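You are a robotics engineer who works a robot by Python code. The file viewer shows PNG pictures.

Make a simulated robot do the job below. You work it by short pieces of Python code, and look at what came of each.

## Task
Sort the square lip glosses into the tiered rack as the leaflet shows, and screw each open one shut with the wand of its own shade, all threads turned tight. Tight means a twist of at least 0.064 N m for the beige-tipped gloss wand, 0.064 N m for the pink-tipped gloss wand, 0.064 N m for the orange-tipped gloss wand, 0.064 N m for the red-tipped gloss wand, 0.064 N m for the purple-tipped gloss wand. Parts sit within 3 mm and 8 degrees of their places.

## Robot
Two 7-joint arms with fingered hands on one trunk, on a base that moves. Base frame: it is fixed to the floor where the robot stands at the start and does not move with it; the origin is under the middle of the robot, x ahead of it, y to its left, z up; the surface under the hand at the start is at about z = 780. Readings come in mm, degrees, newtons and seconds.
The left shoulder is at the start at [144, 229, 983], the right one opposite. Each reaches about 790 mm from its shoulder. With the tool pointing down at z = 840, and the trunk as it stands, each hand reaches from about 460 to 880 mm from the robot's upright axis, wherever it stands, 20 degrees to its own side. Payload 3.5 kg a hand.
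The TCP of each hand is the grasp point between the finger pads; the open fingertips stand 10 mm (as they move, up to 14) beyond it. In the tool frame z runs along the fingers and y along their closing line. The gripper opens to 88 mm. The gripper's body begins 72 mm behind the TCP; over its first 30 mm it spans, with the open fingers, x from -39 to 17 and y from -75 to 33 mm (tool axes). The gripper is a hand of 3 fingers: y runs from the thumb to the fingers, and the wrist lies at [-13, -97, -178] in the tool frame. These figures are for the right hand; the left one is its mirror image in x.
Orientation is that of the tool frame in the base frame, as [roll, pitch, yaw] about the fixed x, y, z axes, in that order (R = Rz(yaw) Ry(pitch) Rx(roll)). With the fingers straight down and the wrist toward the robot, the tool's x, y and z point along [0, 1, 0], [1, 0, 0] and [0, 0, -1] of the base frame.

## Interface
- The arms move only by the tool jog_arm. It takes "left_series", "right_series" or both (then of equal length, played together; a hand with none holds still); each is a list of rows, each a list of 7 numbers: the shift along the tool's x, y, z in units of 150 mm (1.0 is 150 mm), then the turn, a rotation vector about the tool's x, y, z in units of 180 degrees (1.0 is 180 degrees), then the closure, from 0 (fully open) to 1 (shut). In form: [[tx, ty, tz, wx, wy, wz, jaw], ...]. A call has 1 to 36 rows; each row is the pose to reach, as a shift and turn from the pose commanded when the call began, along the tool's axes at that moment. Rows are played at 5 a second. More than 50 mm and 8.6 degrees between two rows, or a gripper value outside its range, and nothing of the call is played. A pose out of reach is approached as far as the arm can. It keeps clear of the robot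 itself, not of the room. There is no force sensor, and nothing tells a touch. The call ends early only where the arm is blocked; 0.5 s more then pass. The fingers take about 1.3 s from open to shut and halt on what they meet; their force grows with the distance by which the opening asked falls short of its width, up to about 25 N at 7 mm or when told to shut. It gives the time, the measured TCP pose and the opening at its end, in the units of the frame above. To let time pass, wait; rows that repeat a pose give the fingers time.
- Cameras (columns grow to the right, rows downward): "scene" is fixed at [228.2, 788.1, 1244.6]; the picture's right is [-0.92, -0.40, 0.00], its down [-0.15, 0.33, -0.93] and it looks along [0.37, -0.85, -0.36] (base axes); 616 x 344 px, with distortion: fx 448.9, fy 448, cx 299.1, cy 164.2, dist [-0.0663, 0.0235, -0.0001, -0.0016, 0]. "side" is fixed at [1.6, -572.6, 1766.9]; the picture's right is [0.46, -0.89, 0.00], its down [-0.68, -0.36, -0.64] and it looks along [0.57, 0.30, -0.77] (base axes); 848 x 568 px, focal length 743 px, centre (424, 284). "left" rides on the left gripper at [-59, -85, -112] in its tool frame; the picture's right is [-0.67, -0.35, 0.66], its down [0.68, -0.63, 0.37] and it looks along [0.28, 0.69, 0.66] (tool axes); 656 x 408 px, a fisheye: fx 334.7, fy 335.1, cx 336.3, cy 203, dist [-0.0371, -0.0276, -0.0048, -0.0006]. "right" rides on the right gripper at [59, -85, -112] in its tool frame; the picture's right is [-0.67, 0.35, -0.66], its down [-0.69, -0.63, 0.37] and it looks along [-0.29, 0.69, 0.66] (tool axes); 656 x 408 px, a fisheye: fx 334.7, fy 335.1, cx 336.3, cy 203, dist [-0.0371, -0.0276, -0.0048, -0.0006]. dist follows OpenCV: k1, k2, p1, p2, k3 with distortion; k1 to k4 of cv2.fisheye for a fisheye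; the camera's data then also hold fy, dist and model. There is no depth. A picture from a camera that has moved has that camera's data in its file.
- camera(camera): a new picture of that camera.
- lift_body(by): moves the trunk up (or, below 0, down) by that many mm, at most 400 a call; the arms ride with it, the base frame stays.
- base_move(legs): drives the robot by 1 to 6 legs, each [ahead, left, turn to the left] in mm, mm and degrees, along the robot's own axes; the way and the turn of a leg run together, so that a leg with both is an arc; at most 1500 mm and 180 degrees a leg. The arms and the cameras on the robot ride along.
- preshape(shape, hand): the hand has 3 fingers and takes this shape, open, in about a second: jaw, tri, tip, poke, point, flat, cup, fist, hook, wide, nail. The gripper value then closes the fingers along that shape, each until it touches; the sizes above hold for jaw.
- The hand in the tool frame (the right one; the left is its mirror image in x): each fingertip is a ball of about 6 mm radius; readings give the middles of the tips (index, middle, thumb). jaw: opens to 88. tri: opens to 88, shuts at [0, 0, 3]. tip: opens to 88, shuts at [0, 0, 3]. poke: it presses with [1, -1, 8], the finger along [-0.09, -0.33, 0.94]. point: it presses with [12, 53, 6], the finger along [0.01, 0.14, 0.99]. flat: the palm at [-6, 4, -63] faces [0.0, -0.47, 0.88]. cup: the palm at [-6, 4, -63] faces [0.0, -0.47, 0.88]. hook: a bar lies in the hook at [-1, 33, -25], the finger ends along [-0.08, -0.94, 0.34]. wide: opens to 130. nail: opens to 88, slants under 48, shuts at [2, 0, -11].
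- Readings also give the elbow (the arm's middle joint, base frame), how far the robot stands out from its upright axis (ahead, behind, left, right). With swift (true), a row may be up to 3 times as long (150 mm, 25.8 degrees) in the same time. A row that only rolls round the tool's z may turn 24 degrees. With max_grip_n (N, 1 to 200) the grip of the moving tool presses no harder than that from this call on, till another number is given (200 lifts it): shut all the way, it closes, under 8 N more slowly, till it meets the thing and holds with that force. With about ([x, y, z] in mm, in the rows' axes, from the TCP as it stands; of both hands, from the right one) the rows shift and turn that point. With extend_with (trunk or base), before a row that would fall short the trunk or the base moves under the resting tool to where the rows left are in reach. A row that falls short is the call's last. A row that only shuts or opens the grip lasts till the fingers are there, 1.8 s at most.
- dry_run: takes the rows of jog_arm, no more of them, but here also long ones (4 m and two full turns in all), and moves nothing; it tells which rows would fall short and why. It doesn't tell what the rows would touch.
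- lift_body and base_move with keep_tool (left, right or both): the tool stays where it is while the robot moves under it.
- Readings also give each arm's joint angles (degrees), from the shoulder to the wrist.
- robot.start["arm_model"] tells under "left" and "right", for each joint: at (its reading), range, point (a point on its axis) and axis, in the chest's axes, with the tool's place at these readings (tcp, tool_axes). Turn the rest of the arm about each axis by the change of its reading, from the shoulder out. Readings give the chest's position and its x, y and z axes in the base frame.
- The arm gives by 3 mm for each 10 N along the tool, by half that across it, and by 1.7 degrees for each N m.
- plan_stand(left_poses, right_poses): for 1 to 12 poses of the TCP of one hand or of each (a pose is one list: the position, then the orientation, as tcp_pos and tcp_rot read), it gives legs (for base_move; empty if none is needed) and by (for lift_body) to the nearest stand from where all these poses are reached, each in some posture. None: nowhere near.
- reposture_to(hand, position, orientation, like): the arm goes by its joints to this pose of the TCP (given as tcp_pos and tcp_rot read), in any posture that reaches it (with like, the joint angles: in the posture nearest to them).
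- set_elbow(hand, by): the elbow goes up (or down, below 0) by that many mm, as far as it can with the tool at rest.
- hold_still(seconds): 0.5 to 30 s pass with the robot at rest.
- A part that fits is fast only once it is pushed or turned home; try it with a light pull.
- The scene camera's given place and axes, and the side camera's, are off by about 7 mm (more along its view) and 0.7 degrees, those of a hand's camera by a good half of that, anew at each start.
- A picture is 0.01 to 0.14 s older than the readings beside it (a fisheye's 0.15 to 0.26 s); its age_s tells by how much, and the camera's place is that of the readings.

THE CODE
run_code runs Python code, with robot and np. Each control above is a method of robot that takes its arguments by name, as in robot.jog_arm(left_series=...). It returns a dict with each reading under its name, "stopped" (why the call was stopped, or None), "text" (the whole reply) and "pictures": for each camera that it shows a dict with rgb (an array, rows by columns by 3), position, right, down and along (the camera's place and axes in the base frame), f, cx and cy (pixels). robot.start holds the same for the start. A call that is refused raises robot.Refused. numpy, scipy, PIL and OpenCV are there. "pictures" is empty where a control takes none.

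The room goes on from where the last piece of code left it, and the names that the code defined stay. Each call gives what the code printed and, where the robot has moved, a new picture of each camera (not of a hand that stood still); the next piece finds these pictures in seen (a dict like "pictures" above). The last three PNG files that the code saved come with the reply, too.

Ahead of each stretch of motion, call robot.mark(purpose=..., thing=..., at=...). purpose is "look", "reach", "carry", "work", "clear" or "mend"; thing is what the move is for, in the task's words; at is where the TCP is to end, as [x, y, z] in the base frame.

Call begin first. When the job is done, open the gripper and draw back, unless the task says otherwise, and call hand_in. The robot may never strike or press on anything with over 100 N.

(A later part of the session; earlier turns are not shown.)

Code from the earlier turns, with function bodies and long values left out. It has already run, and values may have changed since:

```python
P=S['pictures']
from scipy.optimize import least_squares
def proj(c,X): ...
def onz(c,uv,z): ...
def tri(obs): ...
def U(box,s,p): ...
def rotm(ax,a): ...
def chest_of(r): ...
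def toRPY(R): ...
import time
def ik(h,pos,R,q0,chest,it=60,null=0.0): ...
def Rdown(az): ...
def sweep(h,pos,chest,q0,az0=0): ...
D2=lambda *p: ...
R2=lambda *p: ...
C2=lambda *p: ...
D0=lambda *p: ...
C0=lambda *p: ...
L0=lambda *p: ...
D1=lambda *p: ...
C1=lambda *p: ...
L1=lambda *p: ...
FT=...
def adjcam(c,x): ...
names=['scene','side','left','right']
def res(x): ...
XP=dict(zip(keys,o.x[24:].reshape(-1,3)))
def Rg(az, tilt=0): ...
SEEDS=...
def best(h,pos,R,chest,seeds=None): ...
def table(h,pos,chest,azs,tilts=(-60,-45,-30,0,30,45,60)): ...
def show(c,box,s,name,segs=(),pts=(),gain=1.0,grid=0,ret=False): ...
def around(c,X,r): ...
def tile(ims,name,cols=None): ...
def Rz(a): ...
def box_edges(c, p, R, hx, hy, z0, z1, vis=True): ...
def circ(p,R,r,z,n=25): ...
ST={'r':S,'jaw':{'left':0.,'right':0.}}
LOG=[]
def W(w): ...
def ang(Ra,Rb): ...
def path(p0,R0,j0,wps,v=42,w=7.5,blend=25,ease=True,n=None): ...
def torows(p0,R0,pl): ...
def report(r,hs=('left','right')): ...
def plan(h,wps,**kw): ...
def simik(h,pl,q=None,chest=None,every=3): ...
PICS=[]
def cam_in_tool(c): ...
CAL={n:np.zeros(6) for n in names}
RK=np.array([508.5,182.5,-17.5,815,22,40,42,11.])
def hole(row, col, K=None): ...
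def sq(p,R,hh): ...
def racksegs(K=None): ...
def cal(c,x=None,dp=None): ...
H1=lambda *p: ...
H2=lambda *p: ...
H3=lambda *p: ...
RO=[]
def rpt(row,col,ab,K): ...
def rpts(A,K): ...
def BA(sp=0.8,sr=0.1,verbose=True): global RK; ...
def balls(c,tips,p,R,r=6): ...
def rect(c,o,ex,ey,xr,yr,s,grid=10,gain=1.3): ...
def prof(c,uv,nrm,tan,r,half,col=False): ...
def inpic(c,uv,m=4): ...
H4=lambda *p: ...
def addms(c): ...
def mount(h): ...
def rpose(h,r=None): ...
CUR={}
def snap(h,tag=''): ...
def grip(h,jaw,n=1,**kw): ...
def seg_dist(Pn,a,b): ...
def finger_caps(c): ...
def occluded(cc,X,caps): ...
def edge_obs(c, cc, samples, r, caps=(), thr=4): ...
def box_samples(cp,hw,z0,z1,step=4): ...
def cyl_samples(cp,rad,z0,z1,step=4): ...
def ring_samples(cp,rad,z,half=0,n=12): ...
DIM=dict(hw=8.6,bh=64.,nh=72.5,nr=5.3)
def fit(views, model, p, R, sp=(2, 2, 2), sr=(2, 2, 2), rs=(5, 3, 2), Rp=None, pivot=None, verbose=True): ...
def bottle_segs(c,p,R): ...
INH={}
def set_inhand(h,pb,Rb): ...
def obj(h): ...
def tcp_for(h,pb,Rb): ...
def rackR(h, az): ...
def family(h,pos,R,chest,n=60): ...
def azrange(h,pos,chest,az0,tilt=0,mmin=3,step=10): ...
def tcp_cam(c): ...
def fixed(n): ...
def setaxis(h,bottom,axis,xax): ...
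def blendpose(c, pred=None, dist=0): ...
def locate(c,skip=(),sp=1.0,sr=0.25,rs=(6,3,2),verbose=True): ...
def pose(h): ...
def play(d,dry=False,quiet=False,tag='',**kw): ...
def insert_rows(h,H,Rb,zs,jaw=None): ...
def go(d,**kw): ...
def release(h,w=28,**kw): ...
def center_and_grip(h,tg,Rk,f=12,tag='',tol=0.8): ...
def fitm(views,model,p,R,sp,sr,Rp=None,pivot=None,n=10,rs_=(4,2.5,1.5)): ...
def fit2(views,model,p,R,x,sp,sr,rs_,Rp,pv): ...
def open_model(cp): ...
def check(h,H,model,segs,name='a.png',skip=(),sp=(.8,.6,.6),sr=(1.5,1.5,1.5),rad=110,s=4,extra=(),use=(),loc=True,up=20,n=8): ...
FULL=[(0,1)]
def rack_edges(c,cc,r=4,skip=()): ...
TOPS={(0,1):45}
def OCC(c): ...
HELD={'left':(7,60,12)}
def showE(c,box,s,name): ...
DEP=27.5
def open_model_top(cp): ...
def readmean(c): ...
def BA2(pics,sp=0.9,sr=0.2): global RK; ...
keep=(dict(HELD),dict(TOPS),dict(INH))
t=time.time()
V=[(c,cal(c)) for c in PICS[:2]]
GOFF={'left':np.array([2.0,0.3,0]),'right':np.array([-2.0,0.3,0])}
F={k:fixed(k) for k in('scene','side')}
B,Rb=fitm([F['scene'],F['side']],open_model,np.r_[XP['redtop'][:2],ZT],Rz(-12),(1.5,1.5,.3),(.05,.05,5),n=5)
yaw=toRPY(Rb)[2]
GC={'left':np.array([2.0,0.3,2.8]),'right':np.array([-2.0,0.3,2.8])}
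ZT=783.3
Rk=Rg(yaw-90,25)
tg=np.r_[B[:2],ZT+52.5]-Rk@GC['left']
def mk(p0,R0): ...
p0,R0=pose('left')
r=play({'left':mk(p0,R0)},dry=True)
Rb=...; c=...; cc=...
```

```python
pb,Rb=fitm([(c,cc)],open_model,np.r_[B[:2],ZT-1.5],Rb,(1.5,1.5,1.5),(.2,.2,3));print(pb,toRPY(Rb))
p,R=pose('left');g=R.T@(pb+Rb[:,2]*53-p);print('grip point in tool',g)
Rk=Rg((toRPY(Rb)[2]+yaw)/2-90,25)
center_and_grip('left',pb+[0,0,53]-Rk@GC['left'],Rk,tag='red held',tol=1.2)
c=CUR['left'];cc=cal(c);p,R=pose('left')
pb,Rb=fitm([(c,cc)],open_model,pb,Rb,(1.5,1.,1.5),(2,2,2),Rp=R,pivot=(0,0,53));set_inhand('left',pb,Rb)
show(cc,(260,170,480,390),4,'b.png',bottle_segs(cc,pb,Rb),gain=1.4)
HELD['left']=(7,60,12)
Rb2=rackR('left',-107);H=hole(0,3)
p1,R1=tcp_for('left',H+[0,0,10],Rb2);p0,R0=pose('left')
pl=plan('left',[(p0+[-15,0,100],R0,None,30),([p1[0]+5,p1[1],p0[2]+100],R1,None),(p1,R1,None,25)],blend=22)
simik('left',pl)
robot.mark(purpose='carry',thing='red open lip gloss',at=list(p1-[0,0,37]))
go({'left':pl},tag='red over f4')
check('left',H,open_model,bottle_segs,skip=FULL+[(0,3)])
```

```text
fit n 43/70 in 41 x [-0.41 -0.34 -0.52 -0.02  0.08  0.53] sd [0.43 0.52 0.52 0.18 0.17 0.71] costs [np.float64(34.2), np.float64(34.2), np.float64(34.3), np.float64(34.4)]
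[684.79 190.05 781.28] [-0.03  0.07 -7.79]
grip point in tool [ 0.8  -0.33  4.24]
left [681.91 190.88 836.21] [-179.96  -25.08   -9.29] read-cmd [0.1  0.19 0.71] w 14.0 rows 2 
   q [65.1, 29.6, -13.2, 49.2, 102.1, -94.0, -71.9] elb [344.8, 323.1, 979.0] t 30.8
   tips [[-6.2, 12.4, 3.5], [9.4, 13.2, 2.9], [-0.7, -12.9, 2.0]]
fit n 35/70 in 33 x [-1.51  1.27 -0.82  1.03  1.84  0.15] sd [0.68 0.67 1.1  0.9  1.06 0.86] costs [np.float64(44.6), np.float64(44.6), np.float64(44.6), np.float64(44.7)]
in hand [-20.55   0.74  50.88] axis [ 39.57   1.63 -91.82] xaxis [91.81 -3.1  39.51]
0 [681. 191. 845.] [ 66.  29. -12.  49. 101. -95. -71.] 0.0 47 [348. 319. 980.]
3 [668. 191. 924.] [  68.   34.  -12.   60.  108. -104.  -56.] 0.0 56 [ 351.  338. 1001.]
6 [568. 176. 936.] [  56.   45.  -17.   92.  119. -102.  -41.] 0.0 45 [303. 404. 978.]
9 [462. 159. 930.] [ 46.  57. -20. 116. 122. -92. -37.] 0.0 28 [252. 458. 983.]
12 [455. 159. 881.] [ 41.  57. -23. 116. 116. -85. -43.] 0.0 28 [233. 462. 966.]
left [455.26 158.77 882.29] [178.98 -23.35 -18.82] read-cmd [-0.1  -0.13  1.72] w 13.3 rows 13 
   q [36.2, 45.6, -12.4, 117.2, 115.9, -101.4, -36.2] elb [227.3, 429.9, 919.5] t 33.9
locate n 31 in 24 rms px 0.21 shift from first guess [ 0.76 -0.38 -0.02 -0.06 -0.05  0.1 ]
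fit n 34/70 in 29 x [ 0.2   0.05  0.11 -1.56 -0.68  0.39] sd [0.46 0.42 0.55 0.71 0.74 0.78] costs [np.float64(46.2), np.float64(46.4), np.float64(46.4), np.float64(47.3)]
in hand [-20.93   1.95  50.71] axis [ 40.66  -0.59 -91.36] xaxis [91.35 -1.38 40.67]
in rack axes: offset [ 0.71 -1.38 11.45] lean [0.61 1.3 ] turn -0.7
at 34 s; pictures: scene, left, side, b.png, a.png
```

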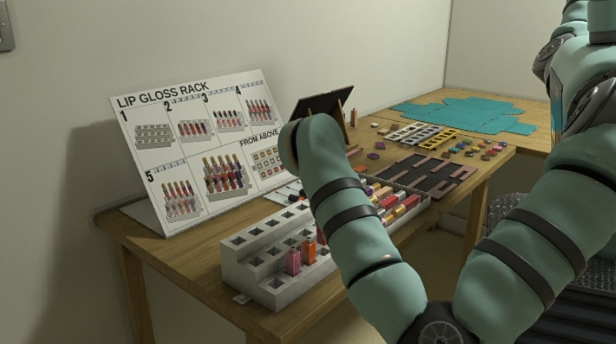

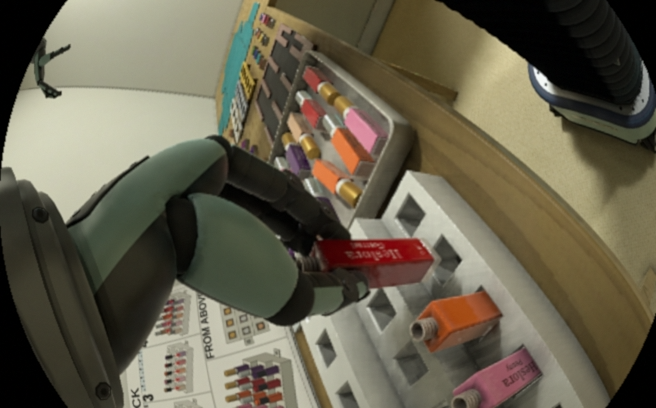

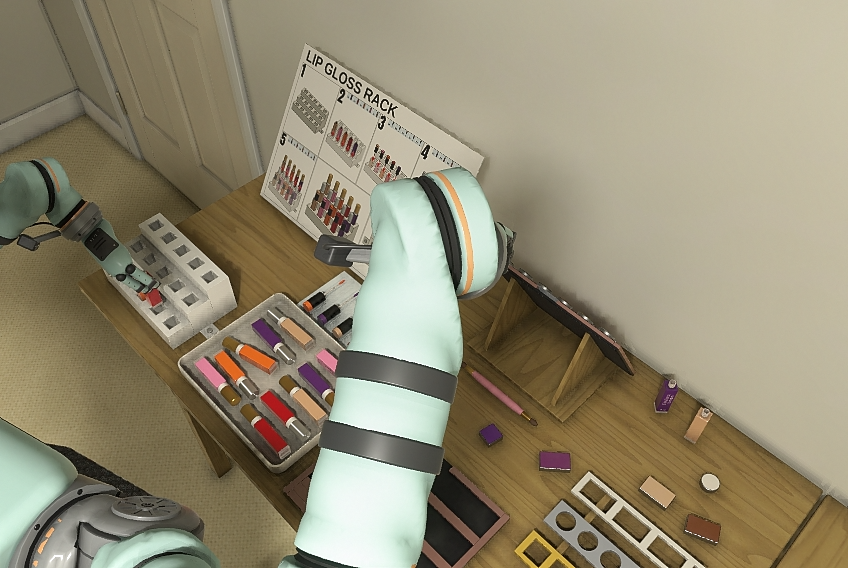

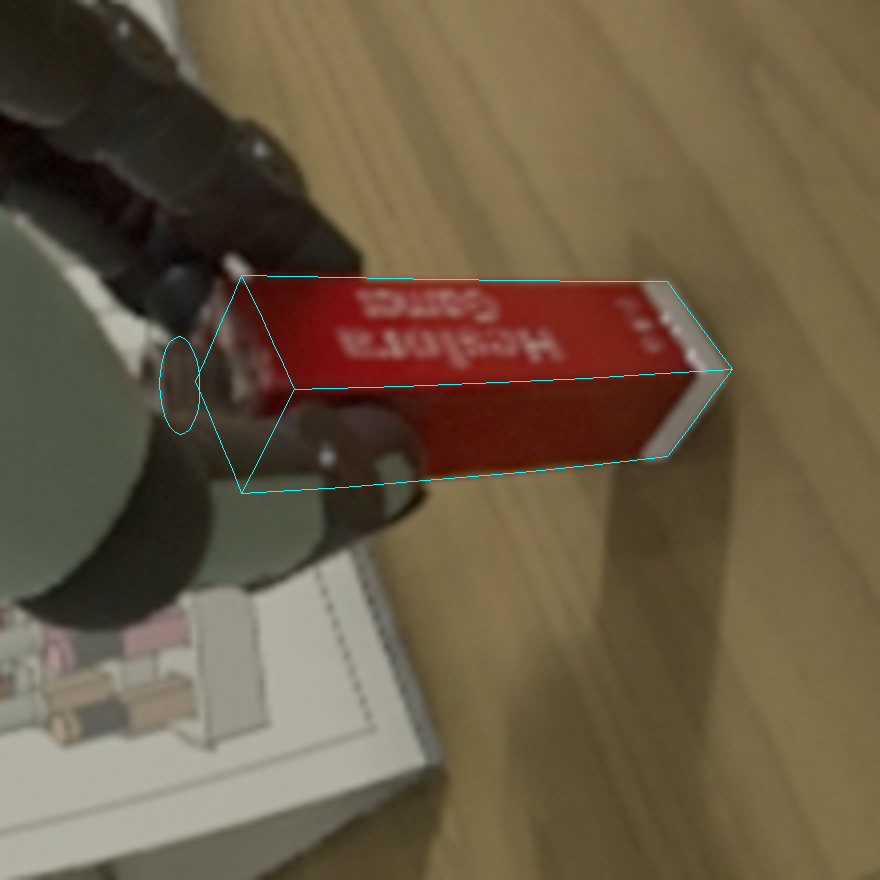

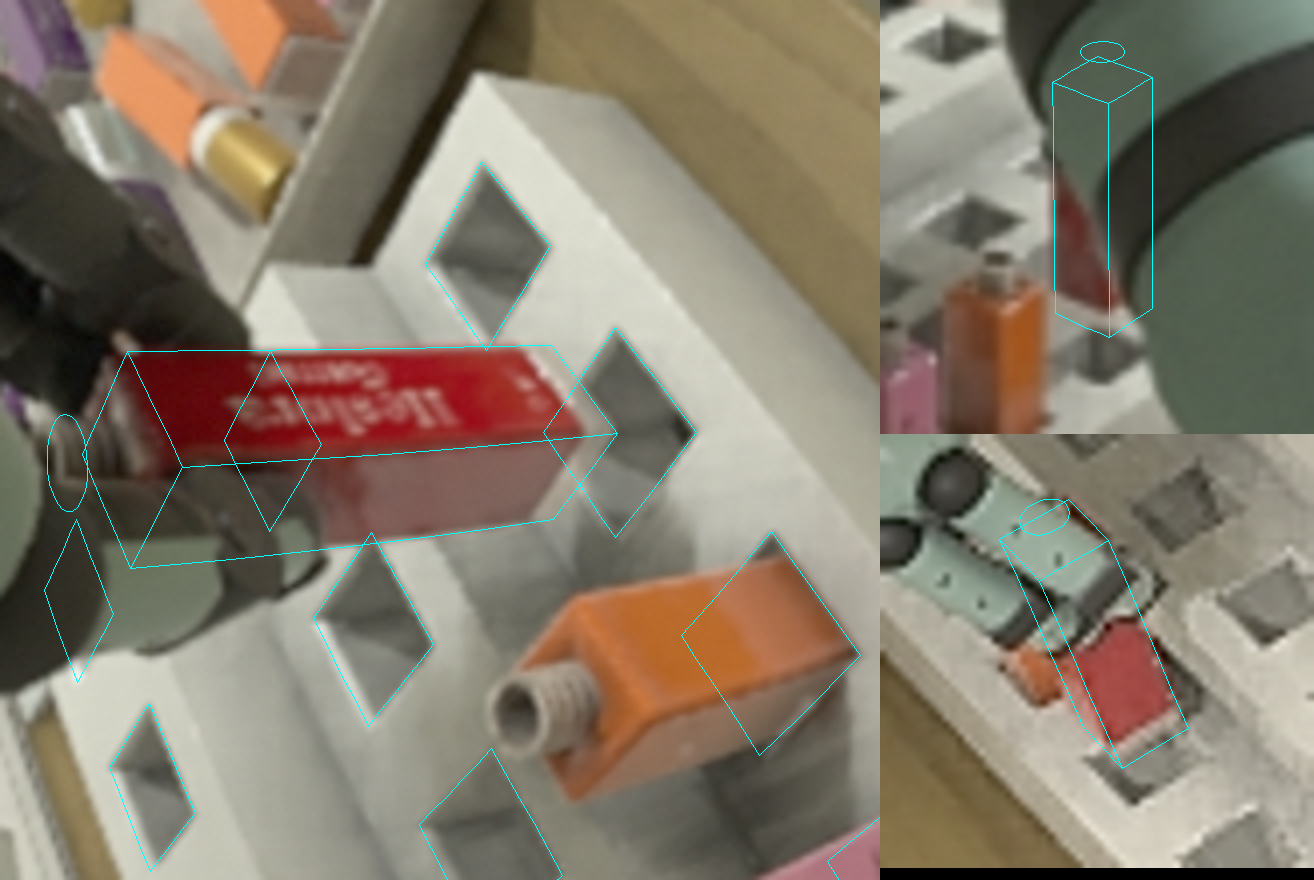

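```python
def pic(tag,k=0): return [c for c in PICS if c['tag']==tag][k]
hp_,ap_=cal(pic('hover pink')),cal(pic('at pink'));sd0=cal(P['side']);sc0=cal(P['scene'])
for lab,a,b,s_ in(('foot near',(566,350),(696,605),(235,403)),('foot far',(490,232),(627,490),(308,423)),('top near',(287,252),(326,470),(173,176)),('top far',(203,100),(262,325),(255,192)),('neck',(115,223),(156,437),(225,127))):
    print(lab,*tri([(hp_,U((380,250),7,a)),(ap_,U((280,170),5,b)),(sd0,U((210,216),9,s_))]))
F={k:fixed(k) for k in('scene','side')}
sg=lambda k:[s for col in(1,2) for s in bottle_segs(k,hole(0,col)-[0,0,DEP],Rz(RK[2]))]+racksegs()
a=show(F['scene'][1],around(F['scene'][1],hole(0,2)+[0,0,25],36),11,'',sg(F['scene'][1]),ret=True,gain=1.3)
cc=cal(CUR['left']);b=show(cc,(400,275,560,408),6,'',sg(cc),ret=True,gain=1.3)
tile([a,b],'a.png')
cc=cal(pic('at red'));pb,Rb=fitm([(pic('at red'),cc)],open_model,np.r_[B[:2],ZT-1.5],Rz(-8),(1.5,1.5,1.5),(.2,.2,3))
show(cc,(285,220,460,320),8,'b.png',bottle_segs(cc,pb,Rb),gain=1.6)
```

```text
foot near [620.01 131.14 782.54] [array([0. , 0.2]), array([ 0.4, -0.3]), array([ 0.1, -0.1])]
foot far [621.84 114.73 783.41] [array([-0.1, -0.1]), array([0.4, 0.1]), array([ 0. , -0.1])]
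top near [620.11 130.46 847.54] [array([ 0.1, -0.4]), array([0.4, 0.4]), array([ 0.1, -0.1])]
top far [622.38 113.92 847.52] [array([-1.1, -0.1]), array([-1.1,  0.7]), array([-0.4,  0.6])]
neck [629.67 123.52 855.66] [array([ 0.4, -0.4]), array([0.4, 0.3]), array([ 0.1, -0.2])]
fit n 43/70 in 41 x [-0.41 -0.33 -0.52 -0.02  0.08  0.25] sd [0.43 0.53 0.52 0.18 0.17 0.71] costs [np.float64(34.2), np.float64(34.2), np.float64(34.2), np.float64(34.3)]
at 34 s; pictures: a.png, b.png
```

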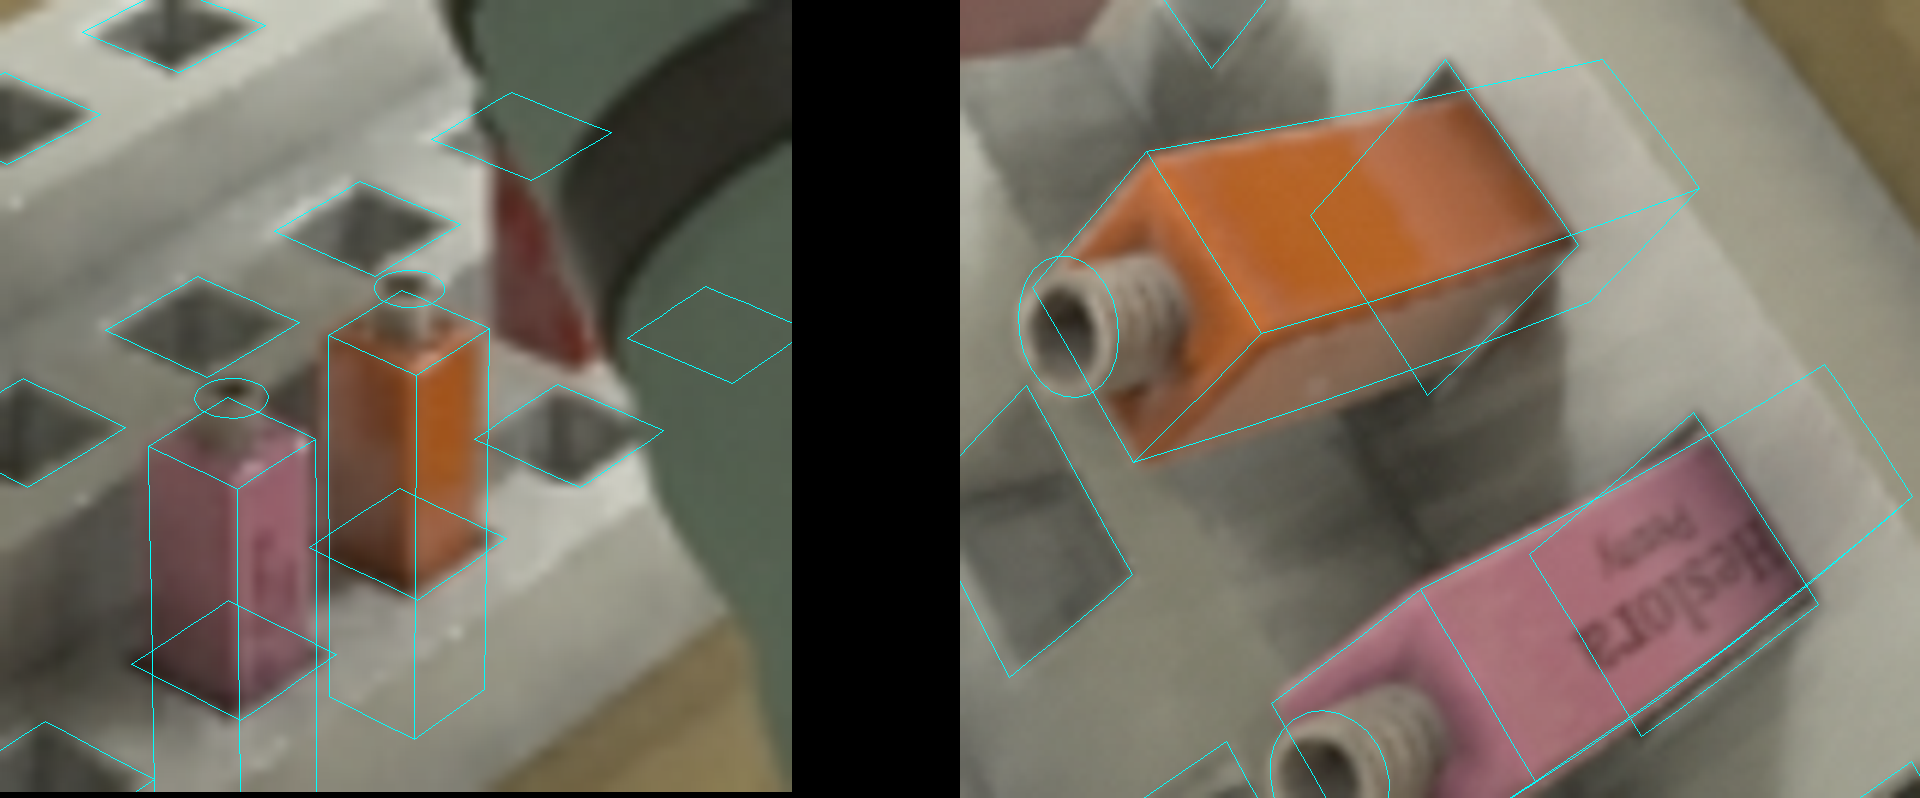

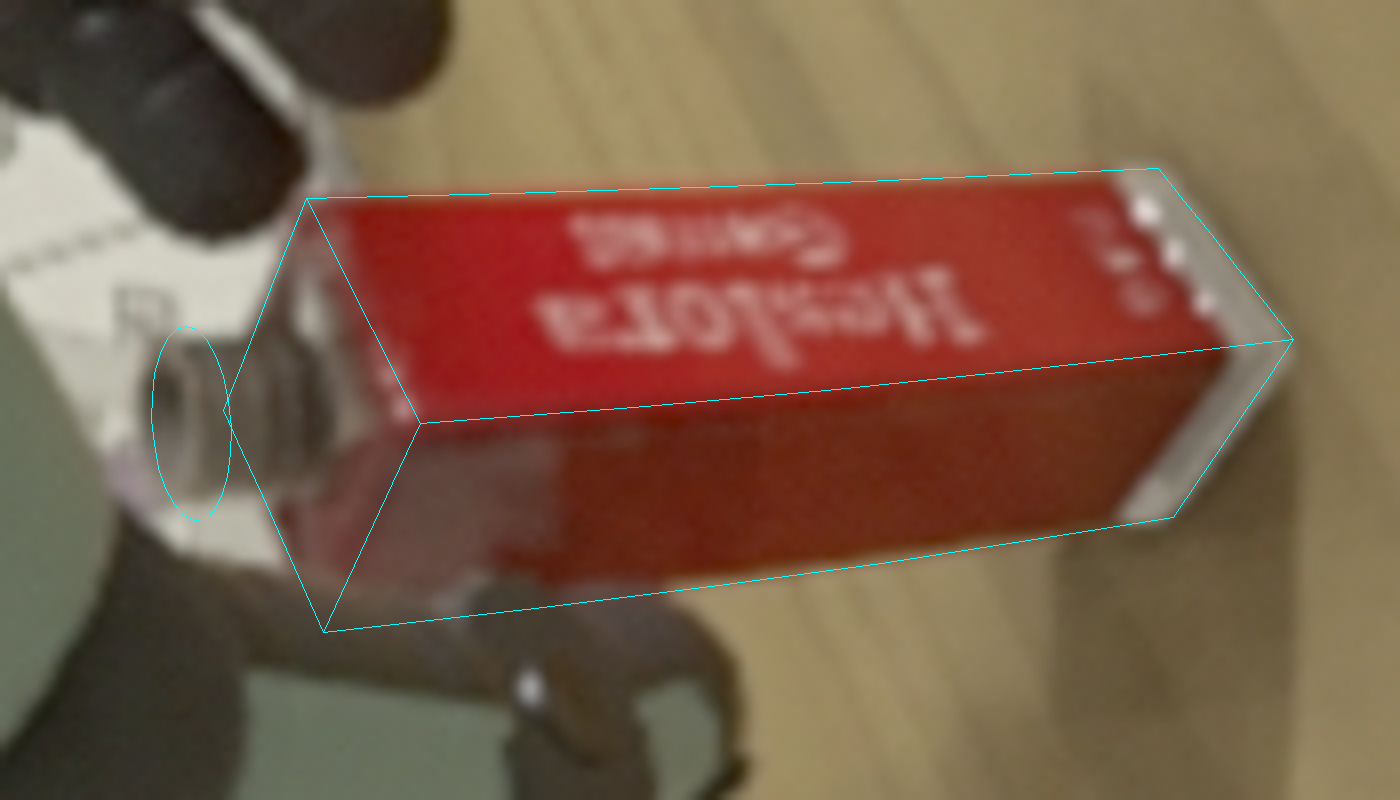

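```python
DIM.update(nh=73.2,nr=4.8);ZT=783.0
def open_model(cp): return box_samples(cp,DIM['hw'],0,DIM['bh'],step=5)+ring_samples(cp,DIM['nr'],DIM['nh'],-1,n=16)+cyl_samples(cp,DIM['nr'],DIM['bh']+3,DIM['nh']-1,2)
check('left',H,open_model,bottle_segs,skip=FULL+[(0,3)],sp=(1.5,1.5,1.5),sr=(2,2,2),use=('side',),n=16)
cc=cal(CUR['left']);show(cc,(285,220,460,320),8,'b.png',bottle_segs(cc,*obj('left')),gain=1.8)
```

```text
locate n 30 in 23 rms px 0.21 shift from first guess [ 0.73 -0.34 -0.03 -0.07 -0.06  0.09]
fit n 101/140 in 78 x [ 0.33 -0.27 -0.83 -0.07 -0.68  0.29] sd [0.31 0.26 0.43 0.59 0.45 0.74] costs [np.float64(70.7), np.float64(71.2), np.float64(71.9), np.float64(72.0)]
in hand [-21.17   1.63  49.63] axis [ 41.74  -0.49 -90.87] xaxis [90.87 -0.86 41.75]
in rack axes: offset [ 0.04 -1.02 12.36] lean [1.27 1.23] turn -1.1
at 34 s; pictures: a.png, b.png
```

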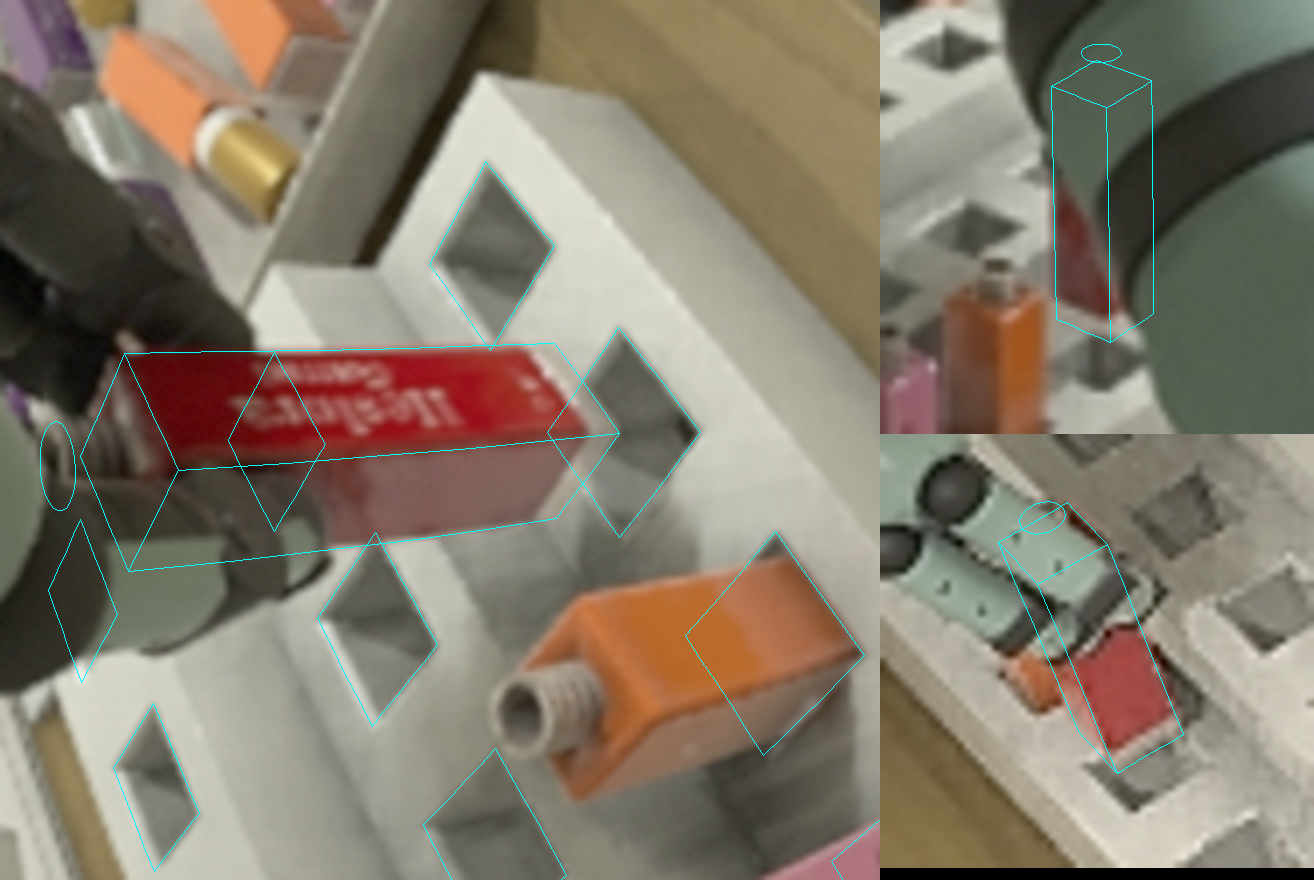

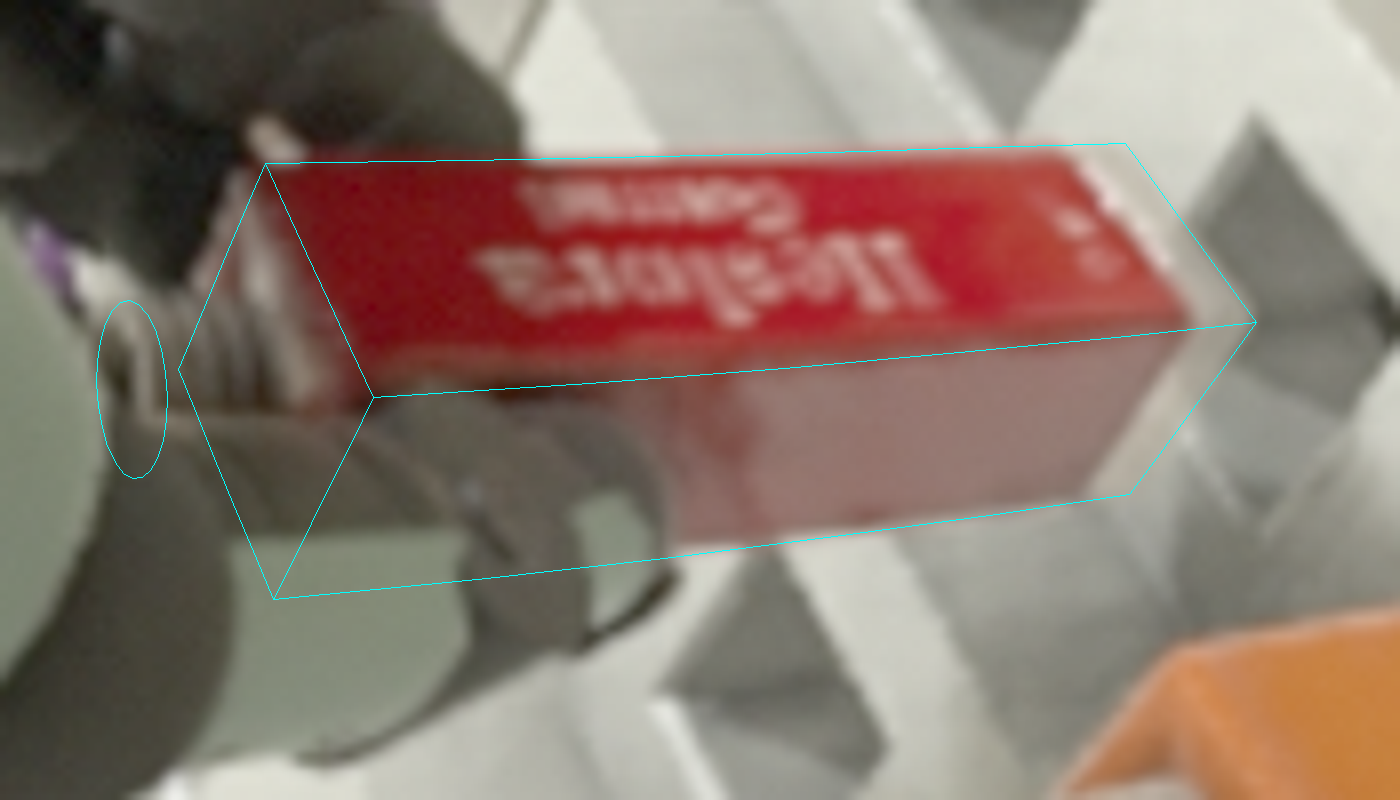

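```python
Rb2=rackR('left',-107)
r=go({'left':insert_rows('left',H,Rb2,[7,1,-5,-14,-22,-27.3])},tag='red in')
check('left',H,open_model_top,bottle_segs,skip=FULL+[(0,3)],up=45,n=0)
```

```text
left [454.17 158.62 842.71] [-179.69  -24.62  -18.35] read-cmd [-2.3  -0.14 -0.35] w 13.5 rows 6 
   q [30.9, 41.5, -12.4, 116.9, 108.4, -100.0, -41.2] elb [206.0, 415.8, 889.4] t 35.3
locate n 14 in 14 rms px 0.4 shift from first guess [ 0.45 -0.63  1.17 -0.28 -0.02  0.12]
in rack axes: offset [  0.21  -1.13 -25.68] lean [-0.05  0.25] turn 0.0
at 35 s; pictures: scene, left, side, a.png
```

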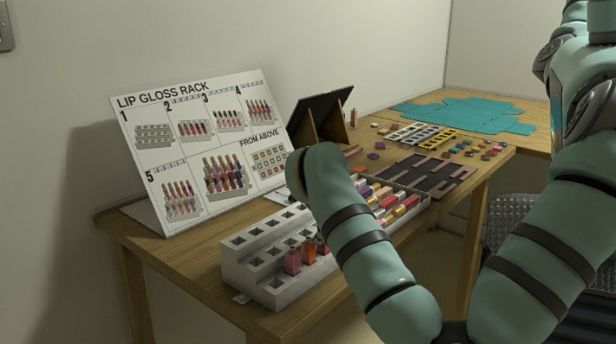

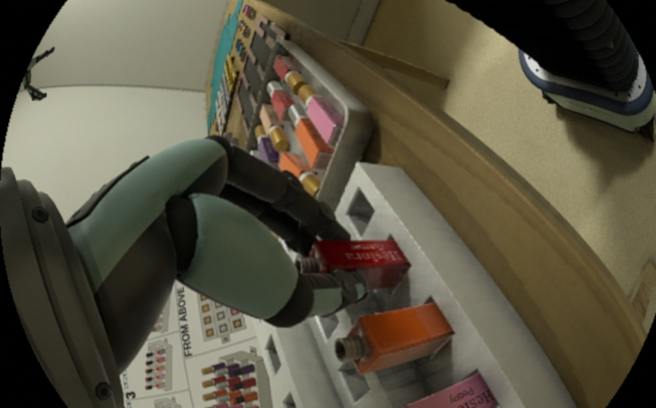

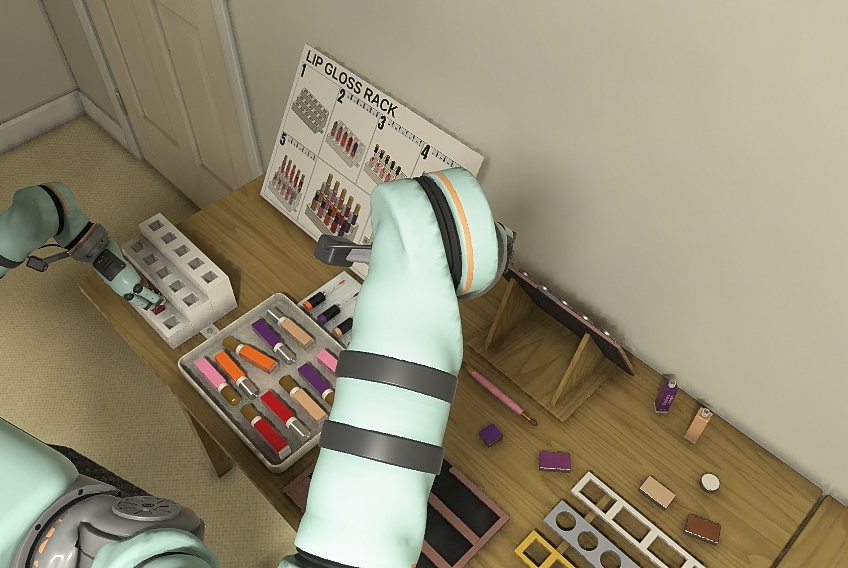

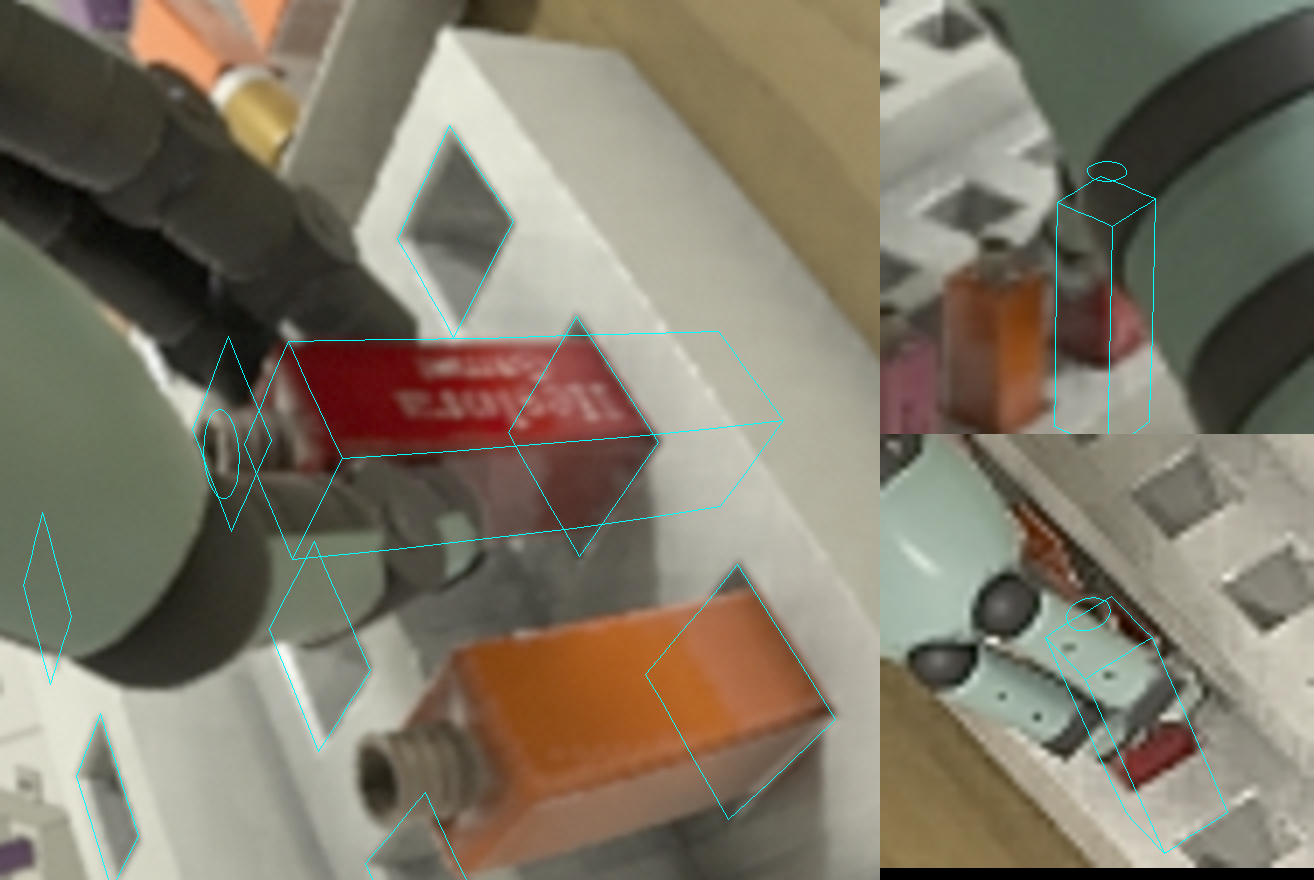

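```python
ch=chest_of(ST['r']);ch0=chest_of(LOG[0][1])
def chest_at(lift):  # 0 = start height, 120 = present
    s=lift/120;return ch0[0]+s*(np.array([30.1,-.9,1104.3])-ch0[0]),rotm([0,1,0],np.radians(23-11.8*s))
F={k:fixed(k) for k in('scene','side')}
FAR={}
for k,nm_,yw in(('purtop','purple',26),('beitop','beige',-9)):
    B,Rb=fitm([F['side']]+([F['scene']] if nm_=='beige' else []),open_model,np.r_[onz(cal(P['side']),FT[k][0][1],ZT+73)[:2],ZT],Rz(yw),(2,2,.3),(.05,.05,4),n=5);print(nm_,B,toRPY(Rb));FAR[nm_]=(B,toRPY(Rb)[2])
for lift in(120,60,0):
    c2=chest_at(lift);print('lift',lift)
    for nm_,azs in(('purple',(26,-64)),('beige',(-9,-99))):
        for az in azs: print('  ',nm_,az,[int(best('right',FAR[nm_][0]+[0,0,55],Rg(az,t),c2,SEEDS[1:4])[0]) for t in(-50,-40,-30,-15,0,15,30,40,50)])
    for col in(0,4):
        for az in(-17.5,72.5): print('   hole',col,az,[int(best('right',hole(0,col)+[0,0,30],Rg(az,t),c2,SEEDS[1:4])[0]) for t in(-50,-40,-30,-15,0,15,30,40,50)])
```

```text
fit n 70/70 in 57 x [-0.51 -0.32 -0.01  0.   -0.   -3.5 ] sd [0.5  0.22 0.3  0.05 0.05 1.66] costs [np.float64(14.2), np.float64(14.3), np.float64(14.7), np.float64(14.8)]
purple [ 679.66 -618.76  782.99] [-0.  -0.  22.5]
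fit n 139/140 in 130 x [-0.11  0.1  -0.04 -0.    0.   -1.45] sd [0.36 0.18 0.28 0.05 0.05 1.17] costs [np.float64(18.7), np.float64(18.9), np.float64(21.0), np.float64(23.6)]
beige [ 654.39 -673.73  782.96] [ -0.     0.   -10.45]
lift 120
   purple 26 [41, 29, -12, -52, -92, -132, -172, -198, -225]
   purple -64 [-133, -115, -94, -67, -49, -12, 23, 31, 32]
   beige -9 [-3, -8, -18, -36, -61, -91, -116, -142, -156]
   beige -99 [-219, -201, -175, -126, -84, -45, -7, 30, 39]
   hole 0 -17.5 [-220, -184, -136, -87, -51, 4, 9, 9, 9]
   hole 0 72.5 [10, 13, 15, 16, 14, 3, -28, -47, -65]
   hole 4 -17.5 [-43, 0, 10, 20, 12, 19, 21, 23, 24]
   hole 4 72.5 [35, 35, 36, 40, 47, 46, 41, 37, 32]
lift 60
   purple 26 [62, 54, 40, -18, -62, -109, -142, -170, -193]
   purple -64 [-92, -74, -57, -31, 9, 40, 51, 55, 57]
   beige -9 [50, 45, 38, -3, -30, -58, -85, -104, -122]
   beige -99 [-188, -160, -131, -97, -50, -7, 43, 36, 37]
   hole 0 -17.5 [-178, -157, -136, -59, -11, 12, 12, 9, 9]
   hole 0 72.5 [16, 19, 21, 23, 22, 19, 14, -7, -23]
   hole 4 -17.5 [0, 9, 16, 23, 12, 0, 12, 16, 19]
   hole 4 72.5 [25, 26, 27, 32, 38, 45, 48, 42, 37]
lift 0
   purple 26 [60, 64, 53, 21, -42, -89, -121, -146, -177]
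   purple -64 [-64, -56, -27, 9, 41, 54, 57, 55, 53]
   beige -9 [62, 58, 52, 37, -11, -40, -65, -83, -99]
   beige -99 [-163, -130, -116, -73, -25, 36, 39, 32, 28]
   hole 0 -17.5 [-153, -130, -104, -37, 5, 17, 7, 8, 7]
   hole 0 72.5 [20, 23, 25, 27, 27, 25, 21, 18, 14]
   hole 4 -17.5 [-38, 2, 11, 17, 12, 0, -47, 1, 9]
   hole 4 72.5 [20, 21, 23, 27, 32, 39, 46, 41, 35]
at 35 s; pictures: none, as the robot has not moved
```

```python
p0,R0=pose('left');PARK=np.array([520,400,980.])
def mk(p0,R0): return path(p0,R0,W(27),[(p0+[0,0,55],R0,W(28),25),(PARK,Rg(-90,0),W(36))],blend=22)
r=play({'left':mk(p0,R0)},dry=True);simik('left',mk(p0,R0))
print(best('left',PARK,Rg(-90,0),chest_at(0),SEEDS[2:4]))
if 'every row' in r['text']:
    robot.mark(purpose='clear',thing='red open lip gloss',at=list(PARK))
    release('left',27,tag='red released');HELD.clear();TOPS[(0,3)]=45;FULL.append((0,3))
    go({'left':mk(*pose('left'))},tag='left park')
    robot.mark(purpose='reach',thing='purple open lip gloss',at=[680,-619,838])
    r=robot.lift_body(by=-120,keep_tool='left');ST['r']=r;CUR.clear();print(r['text'])
```

```text
0 [455. 158. 853.] [ 33.  45. -15. 116. 109. -96. -41.] 0.0 28 [215. 429. 907.]
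3 [466. 198. 913.] [ 42.  60. -17. 114. 124. -92. -38.] 0.0 30 [231. 474. 983.]
6 [497. 313. 951.] [  49.   71.  -19.   92.  145. -106.  -38.] 0.0 19 [ 230.  497. 1046.]
9 [520. 400. 980.] [  62.   73.  -28.   67.  159. -125.  -33.] 0.0 5 [ 255.  487. 1085.]
(np.float64(-62.272071552338126), array([  67.91,   91.13,   -9.97,   86.67,  162.56, -122.28,  -17.2 ]))
left [454.31 158.18 843.7 ] [-179.79  -24.65  -18.29] read-cmd [-1.74  1.23 -2.24] w 24.7 rows 1 
   q [30.9, 41.5, -12.4, 116.7, 108.4, -100.0, -41.3] elb [206.0, 415.8, 889.4] t 36.5
left [518.98 400.28 981.03] [179.88  -0.02  -0.11] read-cmd [-1.22  0.33  1.24] w 33.4 rows 10 
   q [59.4, 71.6, -21.9, 68.6, 157.8, -129.2, -29.5] elb [254.6, 488.1, 1077.7] t 39.0
t: 40.2
left_tcp_pos: [519.7, 400.5, 980.2]
left_tcp_rot: [-180.0, -0.2, -0.1]
left_grip_width: 33.8
left_shape: jaw
left_fingertips: [[-5.7, 22.9, 3.7], [8.3, 24.2, 3.3], [0.0, -23.4, 3.6]]
left_joint angles: [63.1, 76.1, -21.1, 71.6, 163.3, -131.9, -24.3]
left_elbow: [262.6, 492.4, 1058.0]
left hand out of reach, approached as far as the arm can: row 1
right_tcp_pos: [375.7, -414.8, 1230.8]
right_tcp_rot: [179.6, 0.2, 90.1]
right_grip_width: 87.6
right_shape: jaw
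right_fingertips: [[4.8, 48.9, 2.0], [-8.8, 50.0, 3.6], [0.3, -50.2, 0.8]]
right_joint angles: [59.7, 137.2, -15.2, 98.3, 158.9, -96.4, 40.6]
right_elbow: [35.7, -462.6, 1259.9]
trunk travel left (down, up): [-153.0, 302.0]
robot x, y, heading: [1.0, -1.1, -0.1]
stands out: [587.0, 234.0, 568.0, 532.0]
chest position: [43.7, 0.3, 1072.7]
chest axes: [[0.9715, 0.0, -0.2369], [0.0, 1.0, -0.0002], [0.2369, 0.0002, 0.9715]]
at 40 s; pictures: scene, right, left, side
```

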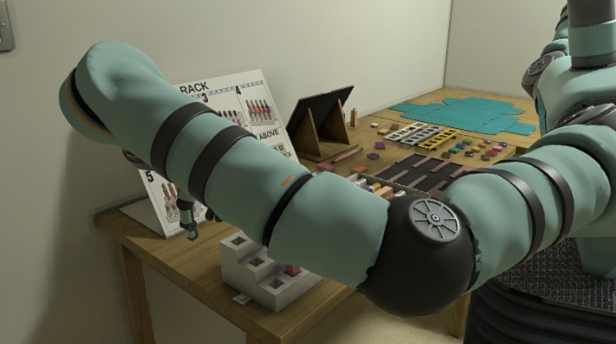

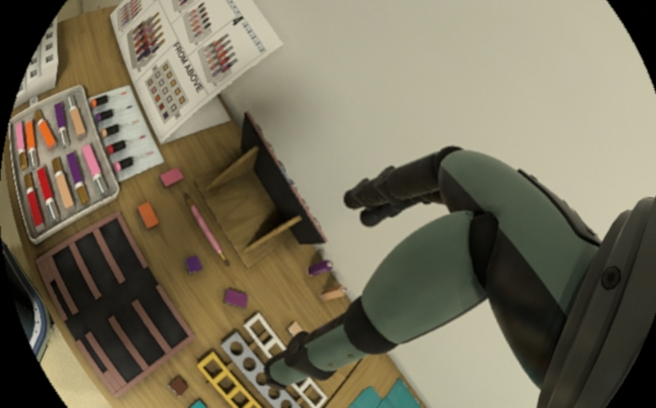

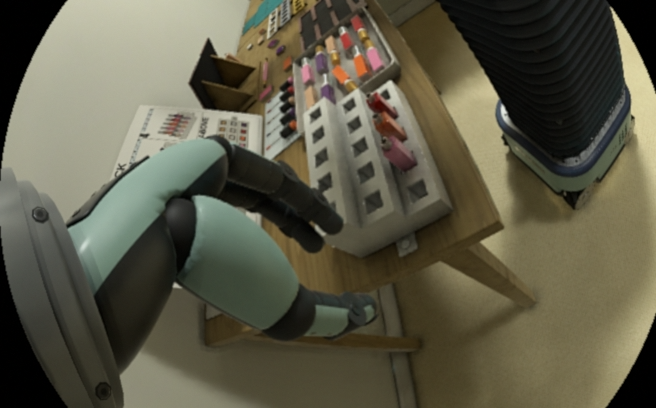

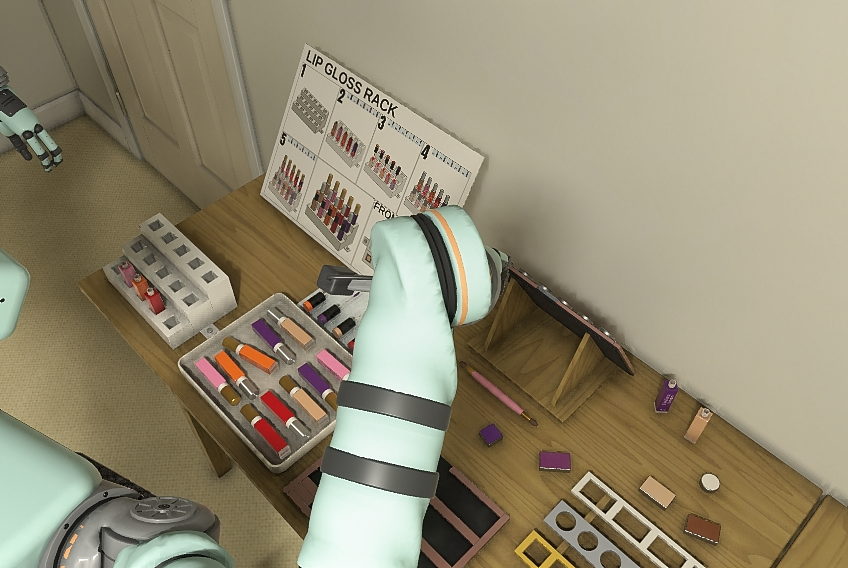

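```python
r=robot.lift_body(by=-88);ST['r']=r;CUR.clear();report(r);print(r['chest position'],r['trunk travel left (down, up)'])
B,yw=FAR['purple'];yw=24
Rk=Rg(yw,-20);tg=B+[0,0,55]-Rk@GC['right']
hov=tg-Rk[:,2]*0+np.array([-35,-22,55])
pl=plan('right',[([500,-590,1030],Rg(14,-12),W(60)),(hov,Rk,W(38))],blend=60)
simik('right',pl);r=play({'right':pl},dry=True)
p,R=hov,Rk
for nm_,v in(('cam',[59,-85,-112]),('wrist',[-13,-97,-178]),('palm',[20,0,-80]),('knuckle',[16,45,-60])): print(nm_,p+R@v,tg+R@v)
print(XP['boardTR'],XP['boardBR'],XP['wedgeR'])
```

```text
left [539.5, 401.6, 815.1] [-179.8, 7.6, 0.1] w 33.8 q [62.5, 77.4, -18.6, 73.5, 164.3, -132.6, -22.7] elb [293.5, 495.5, 924.2]
right [372.9, -414.4, 1143.9] [179.7, 0.2, 90.0] w 87.8 q [81.9, 137.7, -16.9, 97.9, 164.5, -113.0, 50.9] elb [65.0, -471.9, 1131.0]
t 41.9 stopped None
[89.0, 0.4, 967.1] [-65.0, 390.0]
0 [ 379. -424. 1138.] [  88.  131.  -19.   98.  161. -119.   56.] 0.0 3 [  89. -491. 1110.]
3 [ 438. -505. 1085.] [ 106.  124.  -46.   92.  145. -110.   32.] 0.0 19 [ 121. -512. 1077.]
6 [ 502. -582. 1028.] [110. 117. -64.  78. 135. -95.   3.] 0.0 29 [ 158. -517. 1066.]
9 [ 582. -618.  952.] [101. 106. -69.  64. 133. -77. -20.] 0.0 31 [ 219. -513. 1052.]
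12 [ 643. -638.  895.] [ 86.  89. -47.  44. 124. -76. -34.] 0.0 40 [ 289. -497. 1004.]
cam [ 527.45 -587.22  980.  ] [ 562.45 -565.22  925.  ]
wrist [ 534.82 -633.29 1066.64] [ 569.82 -611.29 1011.64]
palm [ 624.46 -596.12  963.27] [ 659.46 -574.12  908.27]
knuckle [ 669.88 -587.5   945.84] [ 704.88 -565.5   890.84]
[ 620.69 -534.66  964.87] [ 711.14 -565.13  791.76] [ 649.23 -487.7   928.53]
at 42 s; pictures: scene, right, left, side
```

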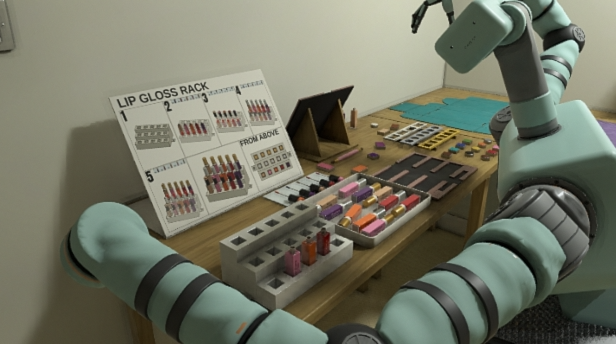

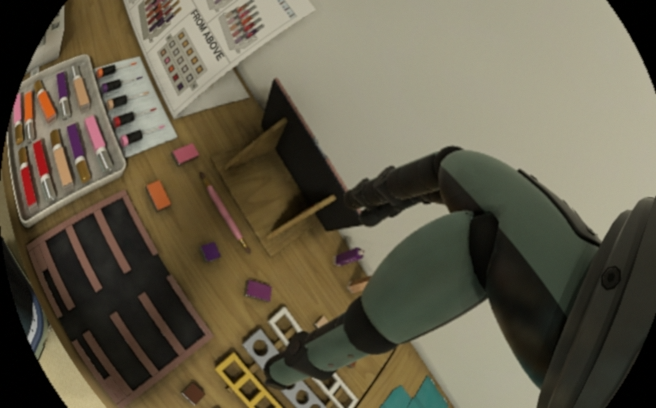

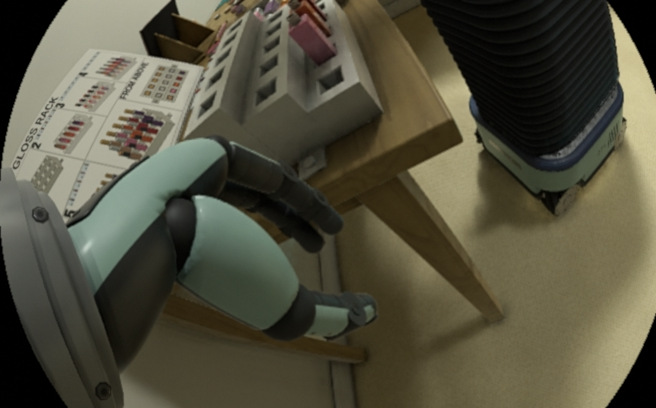

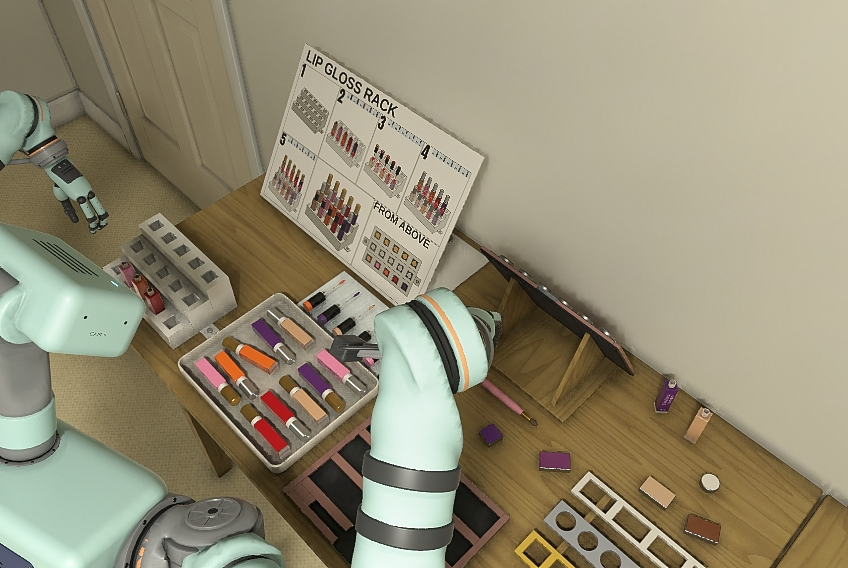

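```python
Rk=Rg(yw,-17);tg=B+[0,0,55]-Rk@GC['right'];hov=tg+np.array([-30,-14,52])
pl=plan('right',[([500,-590,1030],Rg(14,-10),W(60)),(hov,Rk,W(36))],blend=60)
robot.mark(purpose='reach',thing='purple open lip gloss',at=list(tg))
go({'right':pl},tag='hover purple')
c=CUR['right'];cc=cal(c)
segs=[s for k in FAR for s in bottle_segs(cc,FAR[k][0],Rz(FAR[k][1]))]
show(cc,(130,150,400,408),4,'a.png',segs+balls(cc,c['tips'],*pose('right')),gain=1.4)
```

```text
right [ 648.89 -630.95  891.25] [-179.84   16.72  113.93] read-cmd [ 0.68 -0.62 -0.92] w 35.9 rows 13 
   q [90.4, 88.4, -53.0, 41.5, 128.4, -78.7, -32.9] elb [296.9, -494.6, 1010.6] t 45.5
at 46 s; pictures: scene, right, side, a.png
```

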